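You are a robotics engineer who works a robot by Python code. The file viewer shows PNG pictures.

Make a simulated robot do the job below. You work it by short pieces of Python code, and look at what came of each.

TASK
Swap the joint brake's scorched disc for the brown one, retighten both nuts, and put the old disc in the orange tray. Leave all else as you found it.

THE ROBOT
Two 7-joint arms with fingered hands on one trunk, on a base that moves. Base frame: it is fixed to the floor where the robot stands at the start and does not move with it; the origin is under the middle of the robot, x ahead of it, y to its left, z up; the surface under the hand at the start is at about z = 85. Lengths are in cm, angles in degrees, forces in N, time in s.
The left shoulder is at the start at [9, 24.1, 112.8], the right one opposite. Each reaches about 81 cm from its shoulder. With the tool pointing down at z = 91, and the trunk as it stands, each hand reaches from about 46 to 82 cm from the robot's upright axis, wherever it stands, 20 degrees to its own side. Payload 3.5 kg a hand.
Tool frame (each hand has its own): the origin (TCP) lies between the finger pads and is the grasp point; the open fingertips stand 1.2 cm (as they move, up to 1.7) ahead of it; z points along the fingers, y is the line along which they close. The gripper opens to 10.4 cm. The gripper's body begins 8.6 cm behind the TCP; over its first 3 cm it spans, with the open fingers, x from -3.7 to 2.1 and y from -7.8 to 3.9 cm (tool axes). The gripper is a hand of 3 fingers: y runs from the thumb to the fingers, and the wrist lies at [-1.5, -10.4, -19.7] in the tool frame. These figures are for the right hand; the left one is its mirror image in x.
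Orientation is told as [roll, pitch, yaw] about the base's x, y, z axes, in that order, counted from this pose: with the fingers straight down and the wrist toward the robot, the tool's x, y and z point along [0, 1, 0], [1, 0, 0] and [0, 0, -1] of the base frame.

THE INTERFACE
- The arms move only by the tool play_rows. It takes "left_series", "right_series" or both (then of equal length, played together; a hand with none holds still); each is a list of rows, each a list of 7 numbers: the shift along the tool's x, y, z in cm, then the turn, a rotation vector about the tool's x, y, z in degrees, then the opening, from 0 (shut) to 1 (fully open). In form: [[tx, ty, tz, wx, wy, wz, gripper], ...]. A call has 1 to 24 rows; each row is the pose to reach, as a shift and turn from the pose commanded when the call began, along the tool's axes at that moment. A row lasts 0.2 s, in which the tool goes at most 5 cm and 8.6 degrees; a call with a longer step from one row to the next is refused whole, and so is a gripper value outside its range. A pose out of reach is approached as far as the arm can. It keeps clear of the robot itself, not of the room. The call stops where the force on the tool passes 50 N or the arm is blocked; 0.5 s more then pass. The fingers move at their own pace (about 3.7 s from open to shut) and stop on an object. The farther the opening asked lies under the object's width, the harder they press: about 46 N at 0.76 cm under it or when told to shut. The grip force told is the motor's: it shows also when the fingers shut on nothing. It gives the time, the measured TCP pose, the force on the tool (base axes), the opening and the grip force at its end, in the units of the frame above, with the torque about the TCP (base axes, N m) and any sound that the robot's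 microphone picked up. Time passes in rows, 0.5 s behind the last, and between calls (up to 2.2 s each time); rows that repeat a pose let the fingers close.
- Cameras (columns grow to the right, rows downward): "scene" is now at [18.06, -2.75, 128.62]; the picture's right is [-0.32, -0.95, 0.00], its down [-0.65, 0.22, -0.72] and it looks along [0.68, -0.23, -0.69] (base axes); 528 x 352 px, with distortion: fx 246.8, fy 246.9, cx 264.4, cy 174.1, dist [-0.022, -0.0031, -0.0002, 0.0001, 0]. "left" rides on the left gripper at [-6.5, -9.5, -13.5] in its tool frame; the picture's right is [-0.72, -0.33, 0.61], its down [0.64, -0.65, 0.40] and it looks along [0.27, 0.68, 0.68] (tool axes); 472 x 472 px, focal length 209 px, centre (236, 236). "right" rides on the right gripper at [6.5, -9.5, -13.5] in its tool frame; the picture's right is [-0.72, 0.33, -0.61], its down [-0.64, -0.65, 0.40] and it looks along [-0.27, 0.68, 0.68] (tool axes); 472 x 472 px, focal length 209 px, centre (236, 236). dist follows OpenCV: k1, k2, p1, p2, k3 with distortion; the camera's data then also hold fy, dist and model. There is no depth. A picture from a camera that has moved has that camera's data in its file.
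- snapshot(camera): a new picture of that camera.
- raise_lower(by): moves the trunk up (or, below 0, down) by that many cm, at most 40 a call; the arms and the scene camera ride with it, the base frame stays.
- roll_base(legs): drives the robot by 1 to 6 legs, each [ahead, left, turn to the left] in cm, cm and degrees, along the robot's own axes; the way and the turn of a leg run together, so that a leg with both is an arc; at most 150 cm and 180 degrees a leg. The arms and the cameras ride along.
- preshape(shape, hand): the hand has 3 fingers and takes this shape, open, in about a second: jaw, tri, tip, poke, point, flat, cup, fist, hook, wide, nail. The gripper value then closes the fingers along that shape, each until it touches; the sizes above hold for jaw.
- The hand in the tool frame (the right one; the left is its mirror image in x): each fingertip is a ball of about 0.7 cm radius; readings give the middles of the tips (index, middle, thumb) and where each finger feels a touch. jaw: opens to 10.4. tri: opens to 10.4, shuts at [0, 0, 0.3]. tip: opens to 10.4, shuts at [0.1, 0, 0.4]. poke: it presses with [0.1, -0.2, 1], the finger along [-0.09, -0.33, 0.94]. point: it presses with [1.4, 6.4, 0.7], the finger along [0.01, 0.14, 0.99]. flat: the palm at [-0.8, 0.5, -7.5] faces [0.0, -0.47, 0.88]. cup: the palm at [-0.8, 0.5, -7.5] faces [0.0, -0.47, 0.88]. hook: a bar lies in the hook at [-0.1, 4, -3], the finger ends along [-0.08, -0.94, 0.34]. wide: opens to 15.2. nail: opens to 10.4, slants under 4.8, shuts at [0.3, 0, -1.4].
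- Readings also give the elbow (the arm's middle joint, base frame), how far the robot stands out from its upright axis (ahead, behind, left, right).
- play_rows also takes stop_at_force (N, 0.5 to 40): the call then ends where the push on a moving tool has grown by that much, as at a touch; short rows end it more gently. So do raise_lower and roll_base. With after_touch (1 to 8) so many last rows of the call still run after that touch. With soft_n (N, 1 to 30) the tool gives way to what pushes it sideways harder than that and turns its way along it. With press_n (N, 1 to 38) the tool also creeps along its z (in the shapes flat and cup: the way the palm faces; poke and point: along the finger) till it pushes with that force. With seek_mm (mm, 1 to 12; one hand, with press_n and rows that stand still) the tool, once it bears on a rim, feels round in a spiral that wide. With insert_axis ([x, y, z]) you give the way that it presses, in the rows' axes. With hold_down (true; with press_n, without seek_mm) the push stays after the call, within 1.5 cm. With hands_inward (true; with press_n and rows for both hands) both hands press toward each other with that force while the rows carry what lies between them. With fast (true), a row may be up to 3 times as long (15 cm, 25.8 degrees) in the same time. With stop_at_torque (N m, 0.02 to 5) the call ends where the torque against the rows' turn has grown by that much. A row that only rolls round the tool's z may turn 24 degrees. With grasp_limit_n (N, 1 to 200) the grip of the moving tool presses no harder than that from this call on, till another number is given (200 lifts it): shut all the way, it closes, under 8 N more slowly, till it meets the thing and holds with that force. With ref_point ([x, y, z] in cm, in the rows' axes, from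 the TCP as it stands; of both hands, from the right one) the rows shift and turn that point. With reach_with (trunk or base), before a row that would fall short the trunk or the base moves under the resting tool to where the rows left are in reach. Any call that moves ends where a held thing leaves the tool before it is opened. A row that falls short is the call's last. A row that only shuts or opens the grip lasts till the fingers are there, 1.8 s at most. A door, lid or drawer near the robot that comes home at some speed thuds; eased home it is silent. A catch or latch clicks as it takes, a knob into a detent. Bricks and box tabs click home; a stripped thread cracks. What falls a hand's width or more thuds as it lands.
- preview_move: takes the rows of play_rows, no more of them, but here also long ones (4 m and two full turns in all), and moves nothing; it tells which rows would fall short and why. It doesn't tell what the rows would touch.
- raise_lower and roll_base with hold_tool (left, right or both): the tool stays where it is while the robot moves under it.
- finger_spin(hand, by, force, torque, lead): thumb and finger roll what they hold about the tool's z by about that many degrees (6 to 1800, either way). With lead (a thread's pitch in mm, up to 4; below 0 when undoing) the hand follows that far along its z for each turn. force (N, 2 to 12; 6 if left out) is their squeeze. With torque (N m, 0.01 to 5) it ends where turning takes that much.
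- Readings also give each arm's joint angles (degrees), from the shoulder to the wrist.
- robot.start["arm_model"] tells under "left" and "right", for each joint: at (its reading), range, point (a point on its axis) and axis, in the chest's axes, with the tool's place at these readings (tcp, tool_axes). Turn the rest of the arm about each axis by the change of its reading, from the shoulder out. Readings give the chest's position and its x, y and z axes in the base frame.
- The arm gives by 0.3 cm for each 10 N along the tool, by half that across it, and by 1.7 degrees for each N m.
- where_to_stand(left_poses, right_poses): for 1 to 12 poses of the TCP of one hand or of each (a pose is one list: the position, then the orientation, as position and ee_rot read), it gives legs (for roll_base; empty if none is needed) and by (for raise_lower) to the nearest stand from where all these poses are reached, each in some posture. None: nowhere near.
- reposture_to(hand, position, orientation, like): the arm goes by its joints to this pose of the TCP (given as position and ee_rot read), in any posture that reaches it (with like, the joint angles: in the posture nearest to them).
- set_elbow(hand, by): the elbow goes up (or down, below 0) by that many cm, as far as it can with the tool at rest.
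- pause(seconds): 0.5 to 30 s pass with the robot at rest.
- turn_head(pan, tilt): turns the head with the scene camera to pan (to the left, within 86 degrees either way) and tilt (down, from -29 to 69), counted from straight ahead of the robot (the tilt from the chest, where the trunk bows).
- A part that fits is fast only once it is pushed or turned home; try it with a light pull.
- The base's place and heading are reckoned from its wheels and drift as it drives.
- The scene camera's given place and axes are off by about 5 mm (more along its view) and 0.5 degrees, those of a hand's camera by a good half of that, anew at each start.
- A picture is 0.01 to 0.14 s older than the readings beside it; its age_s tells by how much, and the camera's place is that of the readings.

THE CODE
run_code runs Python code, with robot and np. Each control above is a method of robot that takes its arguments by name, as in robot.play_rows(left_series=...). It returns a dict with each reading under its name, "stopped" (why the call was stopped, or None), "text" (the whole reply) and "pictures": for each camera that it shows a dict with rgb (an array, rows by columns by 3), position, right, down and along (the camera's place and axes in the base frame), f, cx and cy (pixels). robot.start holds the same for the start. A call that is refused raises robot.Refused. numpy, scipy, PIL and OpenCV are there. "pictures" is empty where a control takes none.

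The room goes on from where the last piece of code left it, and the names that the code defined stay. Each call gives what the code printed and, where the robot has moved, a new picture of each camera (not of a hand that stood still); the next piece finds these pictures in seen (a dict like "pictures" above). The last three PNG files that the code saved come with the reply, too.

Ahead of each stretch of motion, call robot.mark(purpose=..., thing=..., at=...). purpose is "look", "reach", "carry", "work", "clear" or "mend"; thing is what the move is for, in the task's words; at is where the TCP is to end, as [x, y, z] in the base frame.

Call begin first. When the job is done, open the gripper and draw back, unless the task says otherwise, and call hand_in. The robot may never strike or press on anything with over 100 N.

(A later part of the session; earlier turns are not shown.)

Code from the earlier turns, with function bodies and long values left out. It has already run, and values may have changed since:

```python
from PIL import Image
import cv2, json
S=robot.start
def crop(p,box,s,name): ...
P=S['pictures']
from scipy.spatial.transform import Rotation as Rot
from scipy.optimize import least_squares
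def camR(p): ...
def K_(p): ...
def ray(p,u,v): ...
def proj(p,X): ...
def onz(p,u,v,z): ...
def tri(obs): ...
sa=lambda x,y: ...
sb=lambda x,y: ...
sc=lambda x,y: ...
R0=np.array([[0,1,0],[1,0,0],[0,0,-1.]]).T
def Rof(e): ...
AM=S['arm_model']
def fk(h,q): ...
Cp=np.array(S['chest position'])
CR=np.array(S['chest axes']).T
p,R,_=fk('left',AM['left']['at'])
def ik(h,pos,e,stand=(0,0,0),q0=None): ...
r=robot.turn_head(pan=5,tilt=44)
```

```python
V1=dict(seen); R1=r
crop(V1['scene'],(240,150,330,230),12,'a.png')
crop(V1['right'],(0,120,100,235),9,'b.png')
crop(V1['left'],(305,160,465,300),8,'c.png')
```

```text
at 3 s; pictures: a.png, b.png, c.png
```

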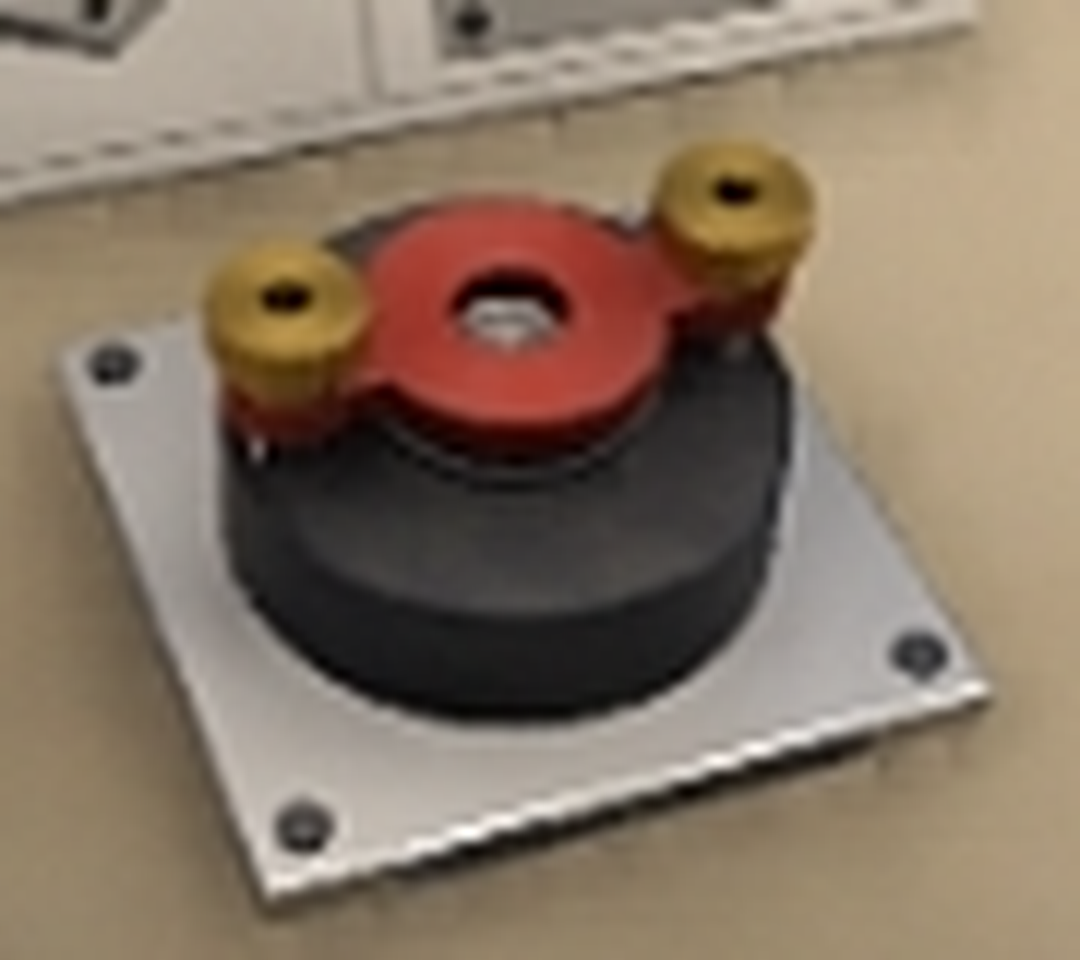

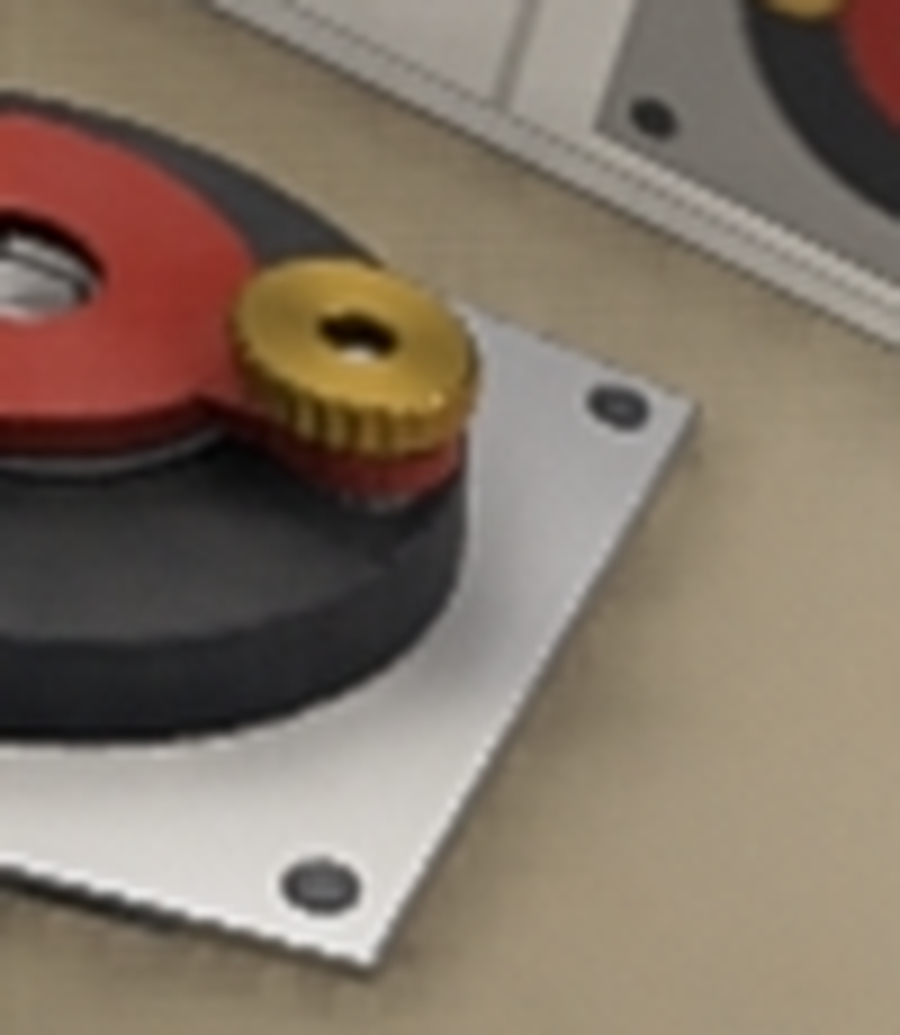

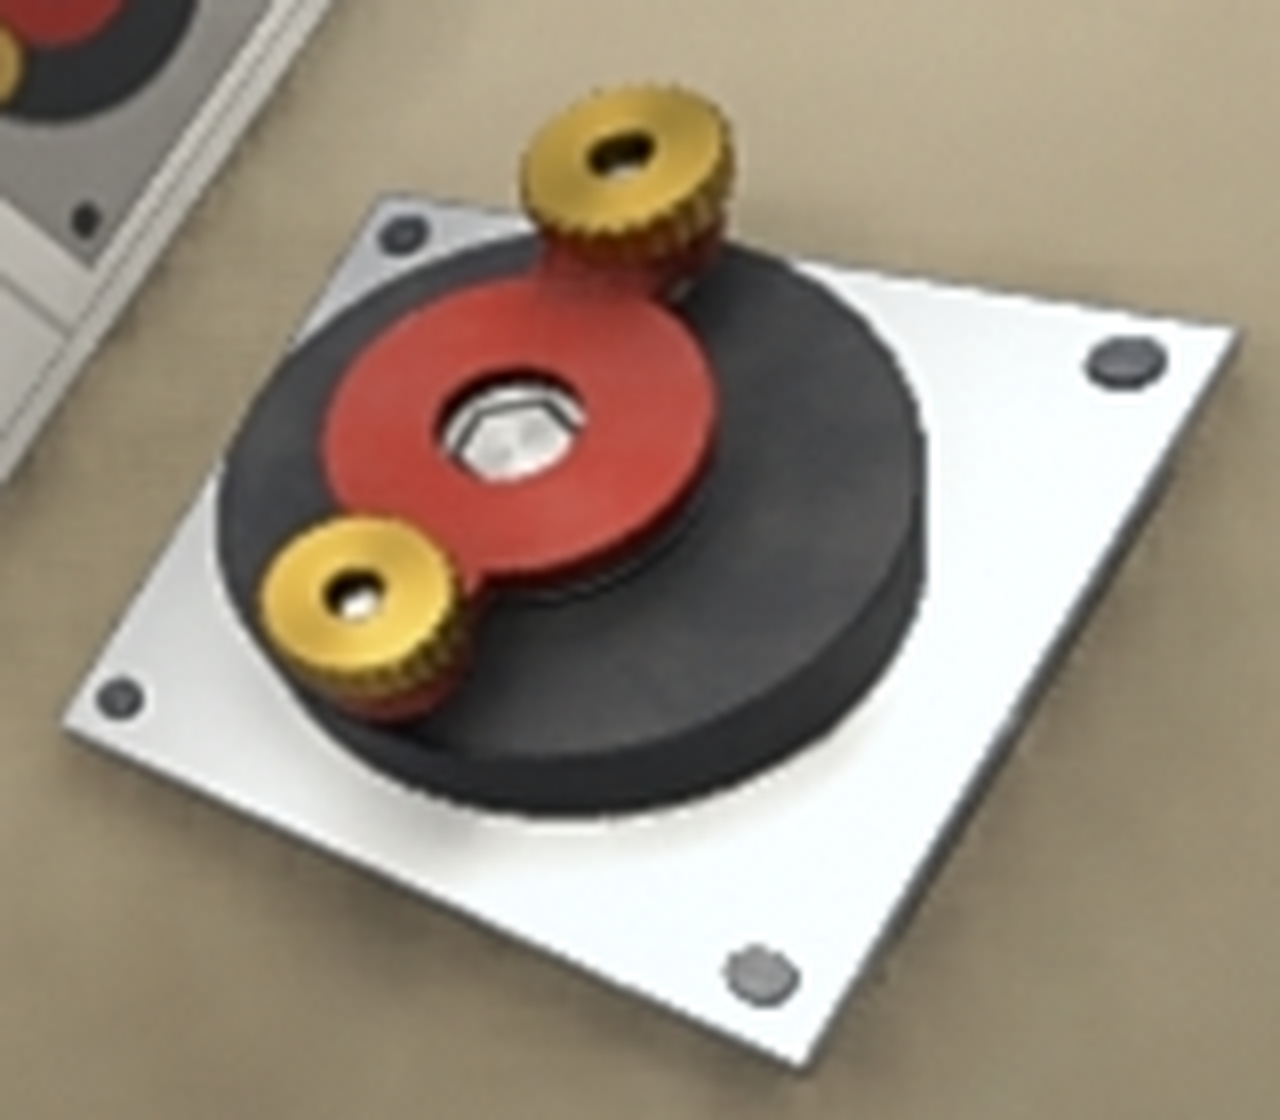

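```python
OBS=[]  # (cam, pic, epoch, name, u, v)
def add(cam,p,ep,box,s,d):
    for k,(x,y) in d.items(): OBS.append((cam,p,ep,k,box[0]+x/s-.5,box[1]+y/s-.5))
add('scene',P['scene'],0,(190,130),12,dict(nL=(271,273),nR=(656,131),red=(476,263),NL=(365,741),NR=(885,513),FL=(133,400)))
add('right',P['right'],0,(30,135),9,dict(nL=(494,145),nR=(955,417),red=(719,342),NL=(155,518),NR=(818,836),FR=(1047,468)))
add('left',P['left'],0,(322,90),8,dict(nL=(322,497),nR=(645,114),red=(493,377),NL=(625,881),NR=(1089,360),FL=(100,704)))
add('scene',V1['scene'],1,(240,150),12,dict(nL=(286,298),nR=(735,191),red=(510,307),NL=(304,826),NR=(920,655),FL=(114,364)))
add('right',V1['right'],1,(0,120),9,dict(nR=(357,337),NR=(321,886),FR=(618,408)))
add('left',V1['left'],1,(305,160),8,dict(nL=(356,593),nR=(621,154),red=(511,424),NL=(761,975),NR=(1127,363),FL=(120,698),FR=(403,234)))
add('scene',P['scene'],0,(40,10),5,dict(cBR=(1114,604),cBL=(382,840),cTR=(979,71)))
add('right',P['right'],0,(0,0),4.5,dict(cBR=(860,892),cTR=(1216,407)))
add('left',P['left'],0,(130,0),4,dict(cBR=(1040,338),cBL=(479,966)))
CAMS=['scene','right','left']
def corr(p,d):
    q=dict(p); R=camR(p)
    q['position']=np.array(p['position'])+R.T@d[:3]
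    R2=Rot.from_rotvec(np.radians(d[3:6])).as_matrix().T@R
    q['right'],q['down'],q['along']=R2; return q
FREE={'cBR':[77.4,-22.1,86.5],'cBL':[70,18,86.5],'cTR':[90.6,-19.5,112.3]}
EXTRA=[]
def model(m):
    cx,cy,a,b,zb,s,zn,zr=m; c,sn=np.cos(np.radians(a)),np.sin(np.radians(a))
    T=lambda u,v,z:np.array([cx+c*u-sn*v,cy+sn*u+c*v,z])
    return dict(nL=T(0,s,zn),nR=T(0,-s,zn),red=T(0,0,zr),NL=T(-b,b,zb),NR=T(-b,-b,zb),FL=T(b,b,zb),FR=T(b,-b,zb))
def BA(show=False):
    global CAL,M,MP
    fk_=list(FREE); pics=list({id(o[1]):0 for o in OBS})
    n0=29+3*len(fk_)
    def f(x,full=False):
        pts=model(x[:8]); pts.update({k:x[29+3*i:32+3*i] for i,k in enumerate(fk_)})
        res=[];cache={}
        for cam,p,ep,k,u,v in OBS:
            if id(p) not in cache:
                j=pics.index(id(p)); i=CAMS.index(cam); cache[id(p)]=corr(p,x[8+6*i:14+6*i]+x[n0+6*j:n0+6*j+6])
            X=pts[k]
            if ep==0: X=Rot.from_euler('z',x[28],degrees=True).apply(X)+[x[26],x[27],0]
            res+=list((proj(cache[id(p)],X)[0]-[u,v])/(0.5 if k[0]=='c' else 0.25))
        if full: return res,pts
        res+=list(x[8:26]/np.array([.4,.4,.6,.4,.4,.4]+[.2,.2,.3,.25,.25,.25]*2))+list(x[26:29]/[.3,.3,.3])
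        res+=list((x[n0:].reshape(-1,6)/[.03,.03,.03,.05,.05,.05]).ravel())
        for e in EXTRA: res+=list(e(x,pts))
        return np.array(res)
    x0=np.r_[63.8,-9.5,13.3,5.8,86.9,4.1,93.5,91.9,np.zeros(21),np.ravel([FREE[k] for k in fk_]),np.zeros(6*len(pics))]
    s=least_squares(f,x0); x=s.x
    sd=np.sqrt(np.diag(np.linalg.inv(s.jac.T@s.jac)))
    CAL={c:x[8+6*i:14+6*i] for i,c in enumerate(CAMS)}; M=x[:8]; res,MP=f(x,True)
    print('model',M,'\n sd',sd[:8],'rms',np.sqrt(np.mean(np.square(res)))); print(CAL,x[26:29]); print({k:v for k,v in MP.items() if k[0] not in 'NF'})
    if show:
        for o,e in zip(OBS,np.reshape(res,(-1,2))):
            if np.abs(e).max()>1.5: print(o[0],o[3],e)
BA(True)
def C(cam,p=None): return corr(seen[cam] if p is None else p,CAL[cam])
def circ(c,rad,n=90):
    a=np.linspace(0,2*np.pi,n); return np.c_[c[0]+rad*np.cos(a),c[1]+rad*np.sin(a),np.full(n,c[2])]
def over(p,box,s,name,curves=(),gam=1):
    im=Image.fromarray((255*(p['rgb']/255.)**gam).astype(np.uint8)).crop(box); im=np.array(im.resize((int(im.width*s),int(im.height*s)),Image.LANCZOS))
    cols=[(0,255,0),(0,255,255),(255,0,255),(255,255,0),(0,128,255)]
    for i,cv_ in enumerate(curves):
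        uv=(proj(p,cv_)+.5-box[:2])*s
        for a in uv: cv2.circle(im,(int(a[0]),int(a[1])),1,cols[i%5],-1)
    Image.fromarray(im).save(name)
pl=C('left',V1['left'])
for x,y in [(262,600),(455,585),(370,517),(340,672)]: print('nut r',np.linalg.norm(onz(pl,305+x/8-.5,160+y/8-.5,M[6])-MP['nL']))
for x,y in [(324,445),(715,390),(520,573),(400,325)]: print('red r',np.linalg.norm(onz(pl,305+x/8-.5,160+y/8-.5,M[7])-MP['red']))
cs=[circ(MP['nL'],1.4),circ(MP['nL']-[0,0,1],1.4),circ(MP['nR'],1.4),circ(MP['nR']-[0,0,1],1.4),circ(MP['red'],2.7),circ(MP['red']-[0,0,1.6],5.2),circ(MP['red']-[0,0,5.2],5.2)]
over(C('left',P['left']),(322,90,472,215),8,'a.png',cs)
over(C('right',V1['right']),(0,120,100,235),9,'b.png',cs)
print(tri([(C('scene',V1['scene']),117,153),(pl,175,322.5)]))
```

```text
model [64.06 -9.54 13.49  5.86 86.28  4.17 93.   91.36] 
 sd [0.27 0.15 0.18 0.05 0.36 0.03 0.32 0.33] rms 0.41156011512237206
{'scene': array([ 0.04,  0.49,  0.02, -0.22, -0.25, -0.03]), 'right': array([ 0.15,  0.  , -0.27, -0.14,  0.07,  0.12]), 'left': array([ 0.03,  0.05,  0.13, -0.07,  0.08, -0.24])} [-0.04  0.01  0.13]
{'nL': array([63.08, -5.49, 93.  ]), 'nR': array([ 65.03, -13.6 ,  93.  ]), 'red': array([64.06, -9.54, 91.36]), 'cBR': array([ 78.02, -22.46,  85.69]), 'cBL': array([71.45, 18.76, 84.84]), 'cTR': array([ 93.05, -19.91, 111.47])}
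nut r 1.4258469124320103
nut r 1.349593104222137
nut r 1.3671157940390442
nut r 1.3580226181137638
red r 2.836753386949612
red r 2.7484484207593556
red r 2.7812533196341813
red r 2.8263257972002647
(array([82.1 , 32.82, 85.96]), [array([0.2, 0.1]), array([-0.2,  0. ])])
at 3 s; pictures: a.png, b.png
```

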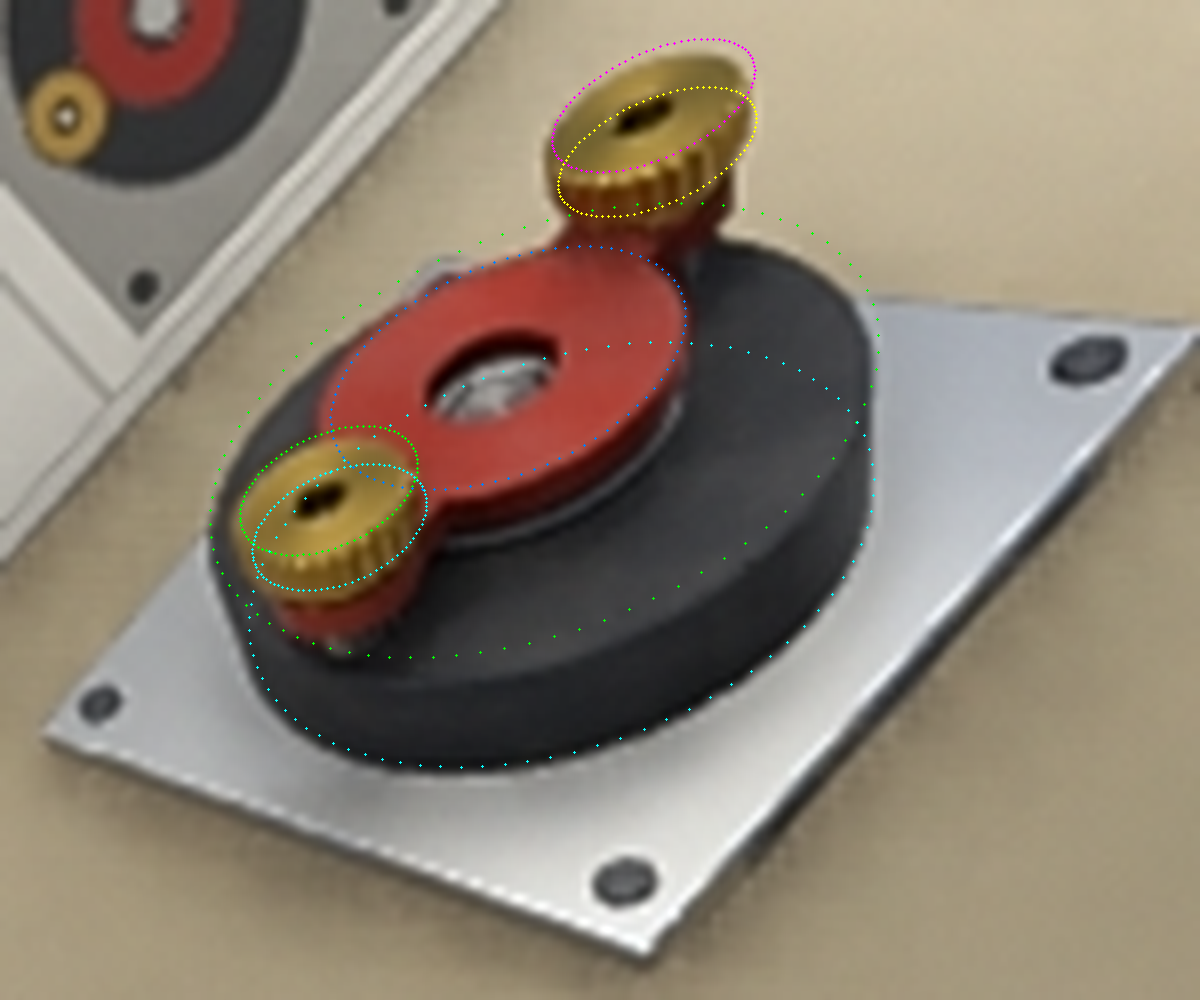

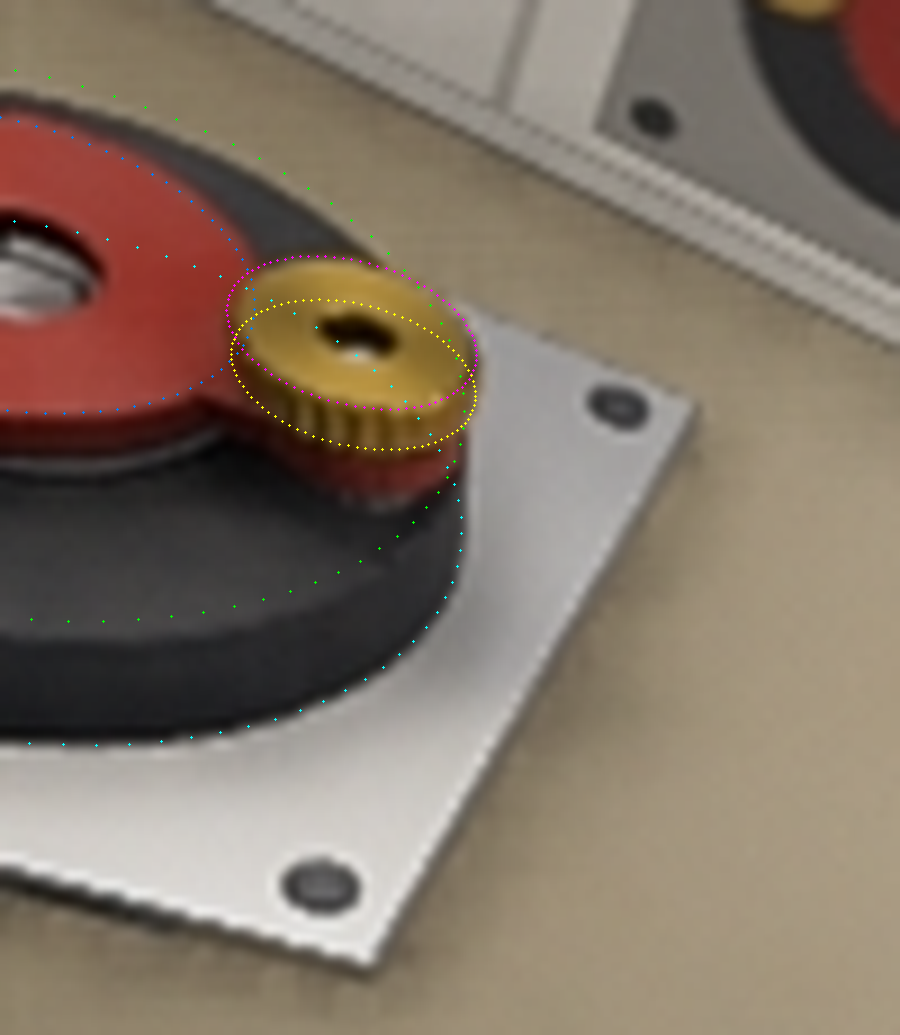

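```python
from scipy.spatial.transform import Slerp
from scipy.interpolate import PchipInterpolator
LAST=r; G={'left':1.,'right':1.}; CMD={}
def meas(h,r=None):
    r=r or LAST; return np.array(r[h+'_position'],float),Rof(r[h+'_ee_rot'])
for h in G: CMD[h]=meas(h)
def show(r,hs=('left','right')):
    global LAST; LAST=r
    print('t',r.get('time'),'stopped:',r['stopped'])
    for h in hs:
        print(h,{k[len(h)+1:]:v for k,v in r.items() if k.startswith(h) and 'elbow' not in k})
    for k,v in r.items():
        if not k.startswith(('left','right')) and k not in S: print(k,':',v)
def path(h,wps,g=None,v=3.0,w=6.5,n=None,gspan=(0,1)):
    # wps: list of (pos, euler); smooth path from the commanded pose
    p0,Rc=CMD[h]; ps=np.array([p0]+[np.array(a[0],float) for a in wps]); Rs=Rot.from_matrix([Rc]+[Rof(a[1]) for a in wps])
    d=[max(np.linalg.norm(ps[i+1]-ps[i])/v,np.degrees((Rs[i].inv()*Rs[i+1]).magnitude())/w,1e-3) for i in range(len(wps))]
    T=np.r_[0,np.cumsum(d)]
    n=n or int(min(24,max(1,np.ceil(T[-1]*1.25))))
    s=np.linspace(0,1,n+1)[1:]; e=np.clip((0.5*s+0.5*(3*s**2-2*s**3))*T[-1],0,T[-1])
    pp=PchipInterpolator(T,ps)(e); RR=Slerp(T,Rs)(e).as_matrix()
    g=G[h] if g is None else g
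    gs=G[h]+(g-G[h])*np.clip((s-gspan[0])/(gspan[1]-gspan[0]),0,1)
    rows=[[float(a) for a in np.r_[Rc.T@(pp[i]-p0),np.degrees(Rot.from_matrix(Rc.T@RR[i]).as_rotvec()),gs[i]]] for i in range(n)]
    return rows,(ps[-1],Rs[-1].as_matrix()),g
def play(plans,hold=0,**kw):
    a={h+'_series':pl[0]+[pl[0][-1]]*hold for h,pl in plans.items()}
    r=robot.play_rows(**a,**kw); show(r,list(plans))
    for h,pl in plans.items():
        G[h]=pl[2]; CMD[h]=pl[1]
        if r['stopped'] or 'press_n' in kw or 'soft_n' in kw: CMD[h]=meas(h,r)
    return r
def go(h,wps,g=None,v=3.0,n=None,gspan=(0,1),hold=0,**kw):
    return play({h:path(h,wps,g,v=v,n=n,gspan=gspan)},hold,**kw)
robot.mark(purpose='reach',thing='left nut',at=[63.08,-5.49,92.9])
r=robot.preshape(shape='tip',hand='left'); show(r,['left'])
r=go('left',[([63.0,-5.5,96.0],[0,0,-10])],g=0.42,n=11,gspan=(0,.8))
V2=r['pictures']; R2=r
```

```text
t 3.6 stopped: None
left {'position': [60.49, 4.95, 106.48], 'ee_rot': [-0.1, 0.0, -10.1], 'ft_force': [-0.2, 0.0, -0.2], 'moment': [-0.01, -0.01, -0.01], 'opening': 10.31, 'finger_force': 0.1, 'shape': 'tip', 'fingertips': [[-0.08, 5.81, 0.31], [0.93, -0.36, -4.49], [0.05, -5.88, 0.26]], 'joint angles': [92.2, 32.1, -50.7, 119.5, 59.4, -115.2, 66.9]}
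t 6.3 stopped: None
left {'position': [63.05, -5.63, 96.05], 'ee_rot': [-0.1, 0.0, -10.1], 'ft_force': [0.3, -0.1, 0.3], 'moment': [0.01, 0.04, 0.04], 'opening': 4.18, 'finger_force': 0.2, 'shape': 'tip', 'fingertips': [[0.07, 2.83, 0.35], [0.89, -0.39, -4.77], [0.01, -2.94, 0.3]], 'joint angles': [94.5, 21.3, -76.6, 106.6, 50.0, -96.4, 78.0], "joints allow a turn about the tool's z of": [150.0, -120.0]}
at 6 s; pictures: scene, left
```

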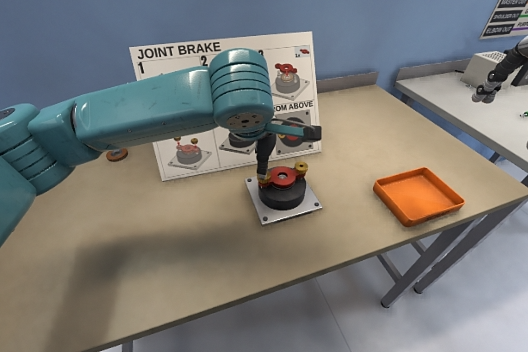

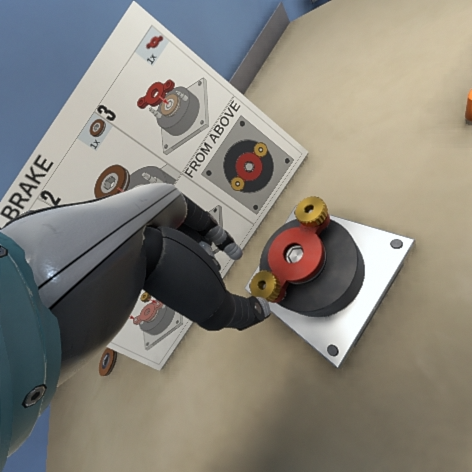

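```python
def snap(c): return robot.snapshot(camera=c)['pictures'][c]
def tips(h,r=None):
    r=r or LAST; p,R=meas(h,r); return p+np.array(r[h+'_fingertips'])@R.T
def ball(p,c,rad=0.7,n=50):
    d=c-p['position']; d/=np.linalg.norm(d); a=np.cross(d,[0,0,1.]); a/=np.linalg.norm(a); b=np.cross(d,a)
    t=np.linspace(0,2*np.pi,n)[:,None]; return c+rad*(np.cos(t)*a+np.sin(t)*b)
V2=dict(seen); V2['right']=snap('right')
T=tips('left')
for c,box,s,nm in [('left',(200,180,420,375),6,'a.png'),('scene',(235,145,330,230),11,'b.png'),('right',(0,50,110,235),6,'c.png')]:
    p=C(c,V2[c]); over(p,box,s,nm,[ball(p,T[0]),ball(p,T[2]),circ(MP['nL'],1.4),circ(MP['nR'],1.4),np.array([MP[k] for k in MP])],gam=.8)
```

```text
at 6 s; pictures: a.png, b.png, c.png
```

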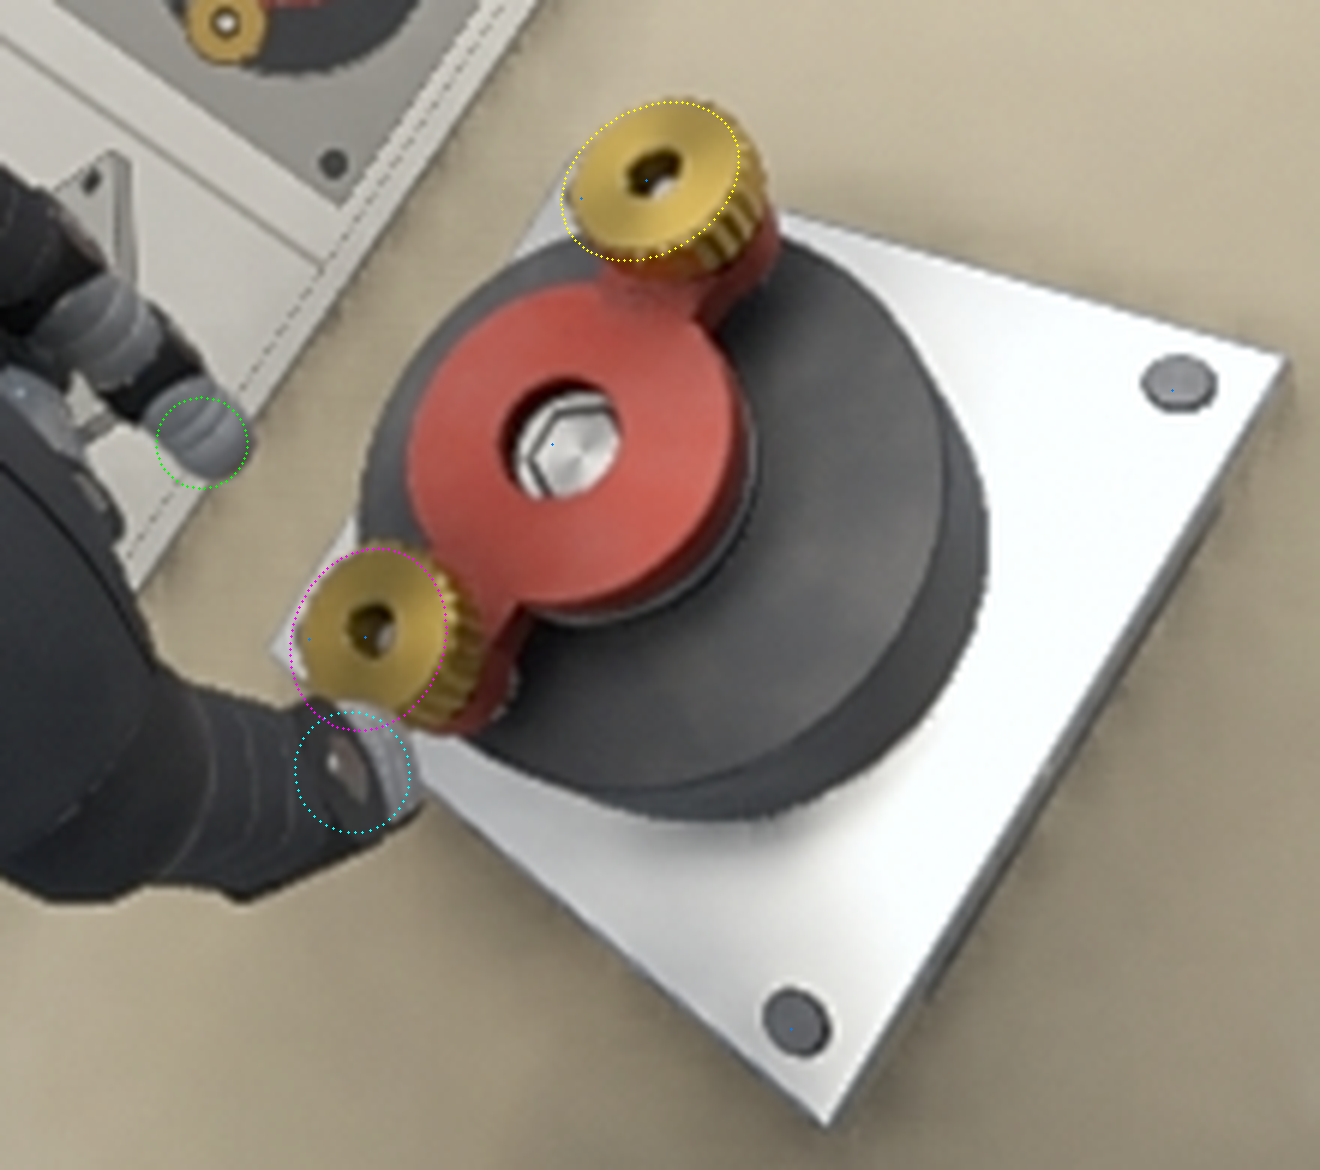

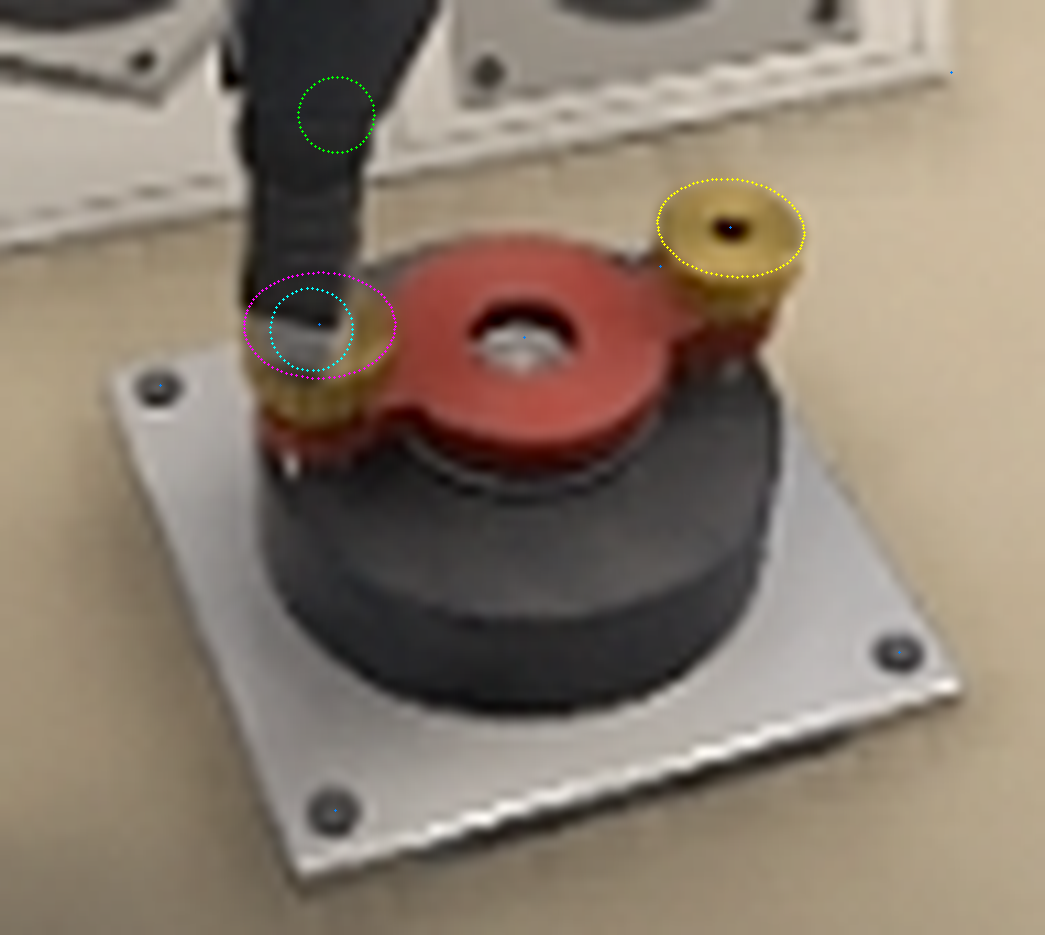

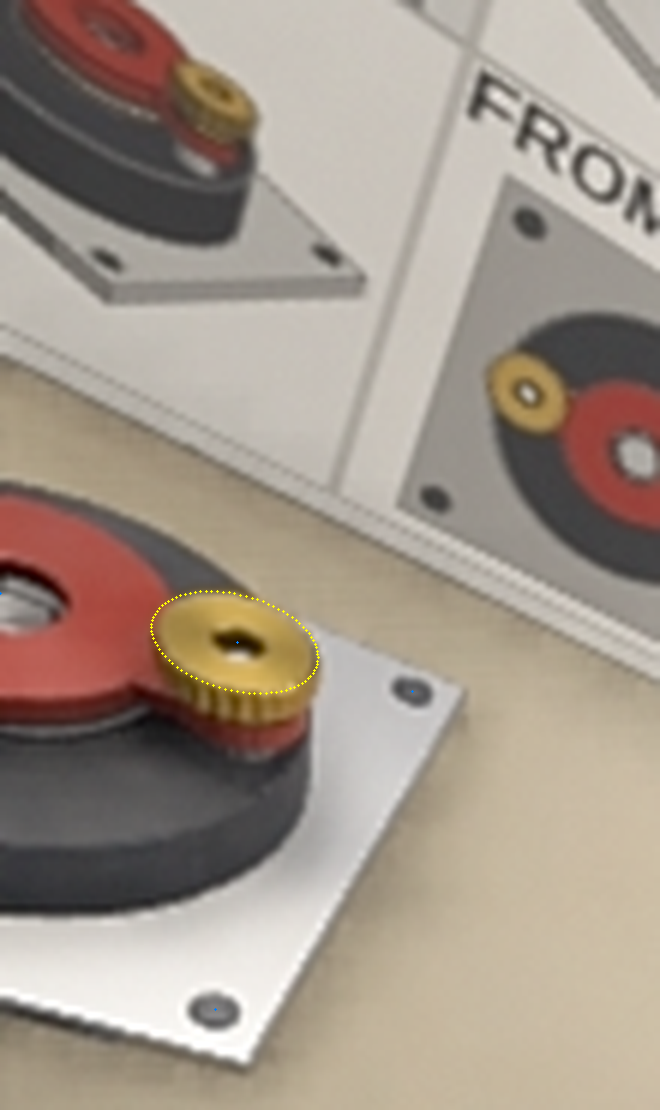

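```python
add('left',V2['left'],1,(200,180),6,dict(nL=(371,631),nR=(654,173),red=(560,438),NL=(797,1022),NR=(1179,383)))
BA(True)
robot.mark(purpose='reach',thing='left nut',at=[63.05,-5.5,92.9])
r=go('left',[([63.05,-5.48,92.85],[0,0,-10])],n=4,stop_at_force=6)
def chk(h,r,curves=(),box=None,name='a.png',s=8):
    p=C(h,r['pictures'][h] if r['pictures'] and h in r['pictures'] else snap(h)); T=tips(h,r)
    box=box or ((190,200,340,350) if h=='left' else (132,200,282,350))
    over(p,box,s,name,[ball(p,T[0]),ball(p,T[2])]+list(curves),gam=.8)
chk('left',r,[circ(MP['nL'],1.4),circ(MP['nR'],1.4)])
```

```text
model [64.24 -9.59 13.47  5.9  86.04  4.21 92.79 91.13] 
 sd [0.19 0.15 0.16 0.02 0.23 0.02 0.21 0.21] rms 0.4166966058239576
{'scene': array([ 0.03,  0.54, -0.04, -0.2 , -0.22, -0.02]), 'right': array([ 0.24,  0.04, -0.2 , -0.15,  0.12,  0.13]), 'left': array([-0.03,  0.11,  0.25, -0.01,  0.11, -0.28])} [0.02 0.   0.14]
{'nL': array([63.26, -5.5 , 92.79]), 'nR': array([ 65.22, -13.68,  92.79]), 'red': array([64.24, -9.59, 91.13]), 'cBR': array([ 78.29, -22.6 ,  85.46]), 'cBL': array([71.66, 18.88, 84.6 ]), 'cTR': array([ 93.42, -20.04, 111.39])}
t 8.0 stopped: None
left {'position': [62.98, -5.46, 92.81], 'ee_rot': [-0.1, 0.0, -10.1], 'ft_force': [0.4, 0.2, 0.0], 'moment': [0.01, 0.02, 0.0], 'opening': 4.22, 'finger_force': 0.0, 'shape': 'tip', 'fingertips': [[0.07, 2.83, 0.35], [0.89, -0.39, -4.77], [0.01, -2.94, 0.3]], 'joint angles': [91.1, 21.7, -78.7, 106.9, 46.2, -94.1, 79.0], "joints allow a turn about the tool's z of": [160.0, -120.0]}
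at 8 s; pictures: scene, left, a.png
```

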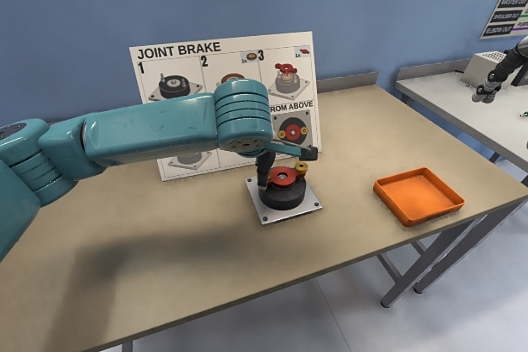

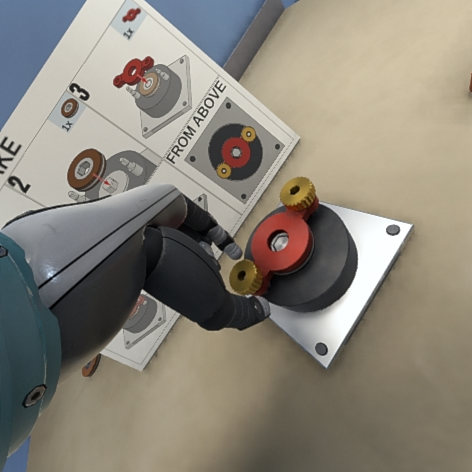

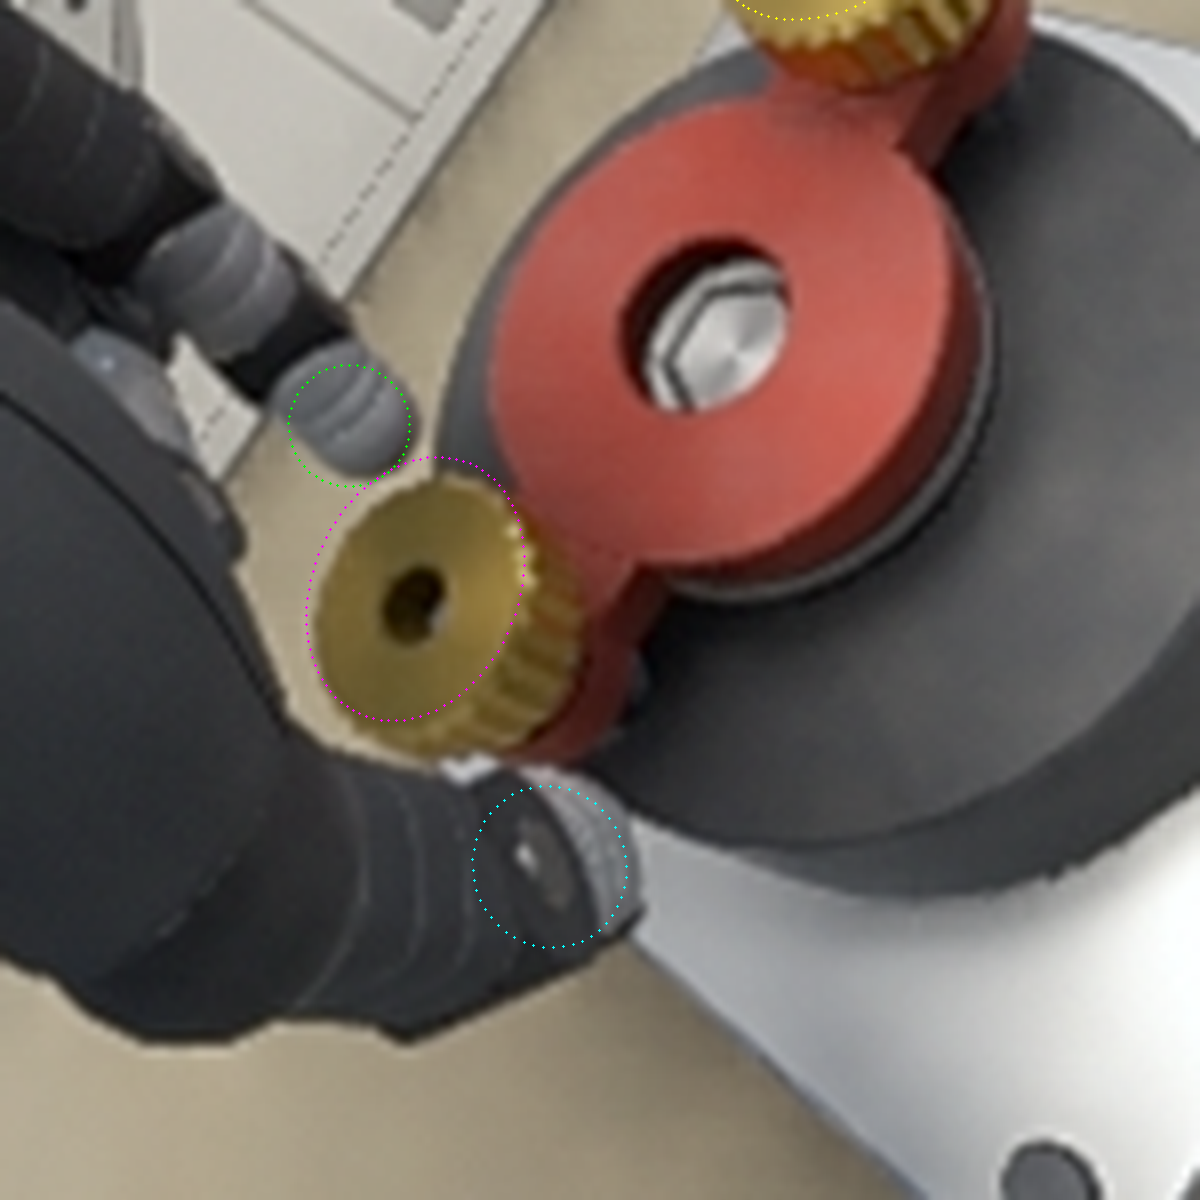

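```python
V3=dict(seen); R3=r
print(V3['left']['position'],r['pictures']['left']['position'],V2['left']['position'],R2['pictures']['left']['position'])
p=C('left',r['pictures']['left']); tp,tR=meas('left',r)
for z in (92.6,92.8,93.0):
    for x,y in [(414,605),(404,615)]:
        print(z,tR.T@(onz(p,190+x/8-.5,200+y/8-.5,z)-tp))
for rr in (R1,R2,R3):
    cp=np.array(rr['chest position']); cr=np.array(rr['chest axes']).T
    print(cp,rr['robot x, y, heading'],cr@fk('left',rr['left_joint angles'])[0]+cp,rr['left_position'])
crop(V3['left'],(200,170,420,375),6,'a.png')
crop(V3['scene'],(235,145,330,230),11,'b.png')
```

```text
Traceback (most recent call last):
  File "code11", line 3, in <module>
    print(V3['left']['position'],r['pictures']['left']['position'],V2['left']['position'],R2['pictures']['left']['position'])
                                 ~~~~~~~~~~~~~^^^^^^^^
KeyError: 'left'
at 8 s; pictures: none, as the robot has not moved
```

```python
print(list(r['pictures']),V3['left']['position'],snap('left')['position'],V2['left']['position'])
p=C('left',V3['left']); tp,tR=meas('left',r)
print(tp+tR@[-6.5,-9.5,-13.5])
for z in (92.6,92.8,93.0):
    for x,y in [(414,605),(404,615)]:
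        print(z,tR.T@(onz(p,190+x/8-.5,200+y/8-.5,z)-tp))
for rr in (R1,R2,R3):
    cp=np.array(rr['chest position']); cr=np.array(rr['chest axes']).T
    print(cp,rr['robot x, y, heading'],cr@fk('left',rr['left_joint angles'])[0]+cp,rr['left_position'])
crop(V3['left'],(200,170,420,375),6,'a.png')
crop(V3['scene'],(235,145,330,230),11,'b.png')
```

```text
[] [ 52.43 -10.12 106.25] [ 52.43 -10.12 106.25] [ 52.55 -10.23 109.51]
[ 52.49 -10.17 106.32]
92.6 [0.16 0.2  0.21]
92.6 [0.32 0.18 0.21]
92.8 [0.07 0.06 0.01]
92.8 [0.22 0.04 0.01]
93.0 [-0.03 -0.08 -0.19]
93.0 [ 0.12 -0.1  -0.19]
[ 16.1   -1.14 113.23] [9.04, 0.15, -10.2] [ 60.59   4.98 106.61] [60.5, 4.95, 106.48]
[ 16.    -1.1  113.14] [9.04, 0.15, -10.2] [62.94 -5.4  95.98] [63.05, -5.63, 96.05]
[ 16.    -1.1  113.14] [9.04, 0.15, -10.2] [62.95 -5.43 92.85] [62.98, -5.46, 92.81]
at 8 s; pictures: a.png, b.png
```

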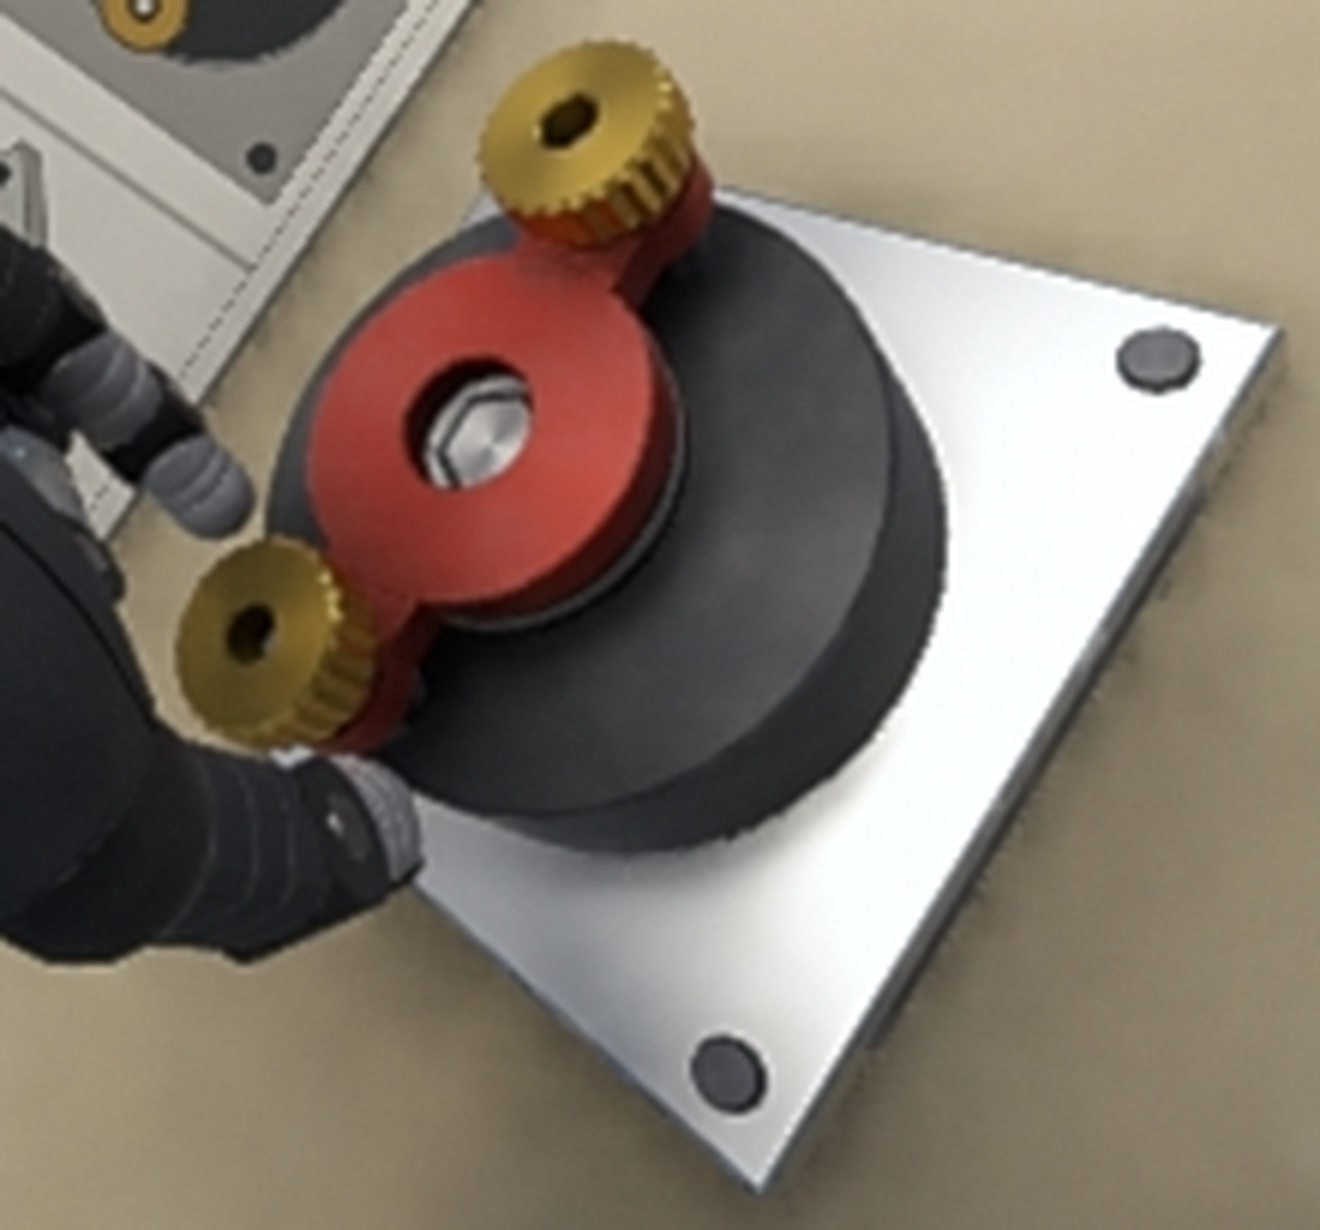

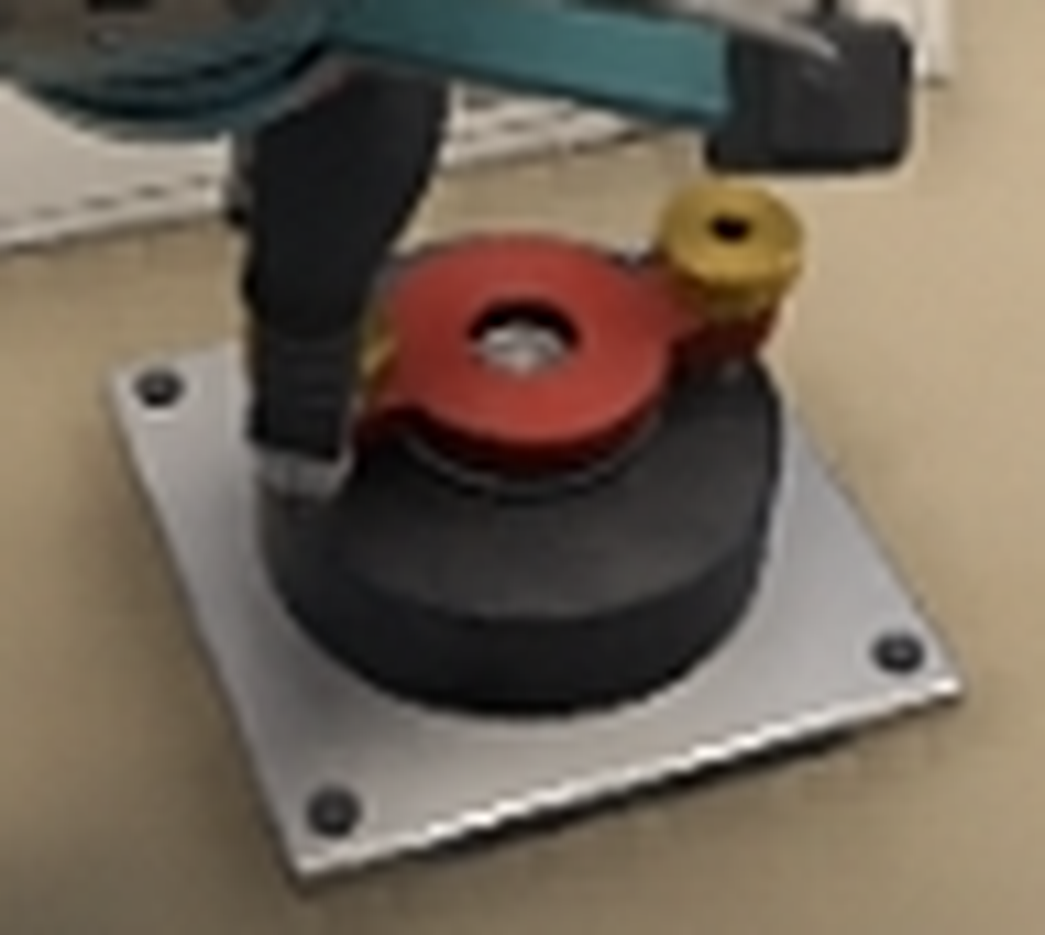

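```python
def fkp(h,rr=None):
    rr=rr or LAST; cp=np.array(rr['chest position']); cr=np.array(rr['chest axes']).T
    return cr@fk(h,rr[h+'_joint angles'])[0]+cp
add('left',V3['left'],1,(200,170),6,dict(nL=(250.5,634),nR=(569,122),red=(470,424),NL=(729,1075),NR=(1158,359)))
tgt=CMD['left'][0]+CMD['left'][1]@[0.1,0.12,0.12]; print(tgt)
robot.mark(purpose='reach',thing='left nut',at=list(map(float,tgt)))
r=go('left',[(tgt,[0,0,-10])],g=0.15,n=2,gspan=(.5,1),hold=3,grasp_limit_n=8)
print(fkp('left'))
chk('left',r,[circ(MP['nL'],1.4),circ(MP['nR'],1.4)])
```

```text
[63.19 -5.4  92.73]
t 9.8 stopped: None
left {'position': [63.23, -5.39, 92.62], 'ee_rot': [-0.1, 0.0, -10.1], 'ft_force': [-0.5, 0.3, 0.7], 'mean force': [-0.49, 0.58, -0.04], 'moment': [0.0, 0.01, -0.02], 'opening': 2.46, 'finger_force': 8.6, 'shape': 'tip', 'fingertips': [[-0.02, 1.75, 0.37], [0.89, -0.27, -5.58], [0.0, -2.1, 0.33]], 'touch': [[-0.07, 1.45, 0.45], None, [-0.07, -1.5, 0.27]], 'joint angles': [91.0, 22.0, -78.7, 106.8, 46.1, -93.8, 78.8], "joints allow a turn about the tool's z of": [160.0, -120.0]}
[63.14 -5.28 92.77]
at 10 s; pictures: scene, left, a.png
```

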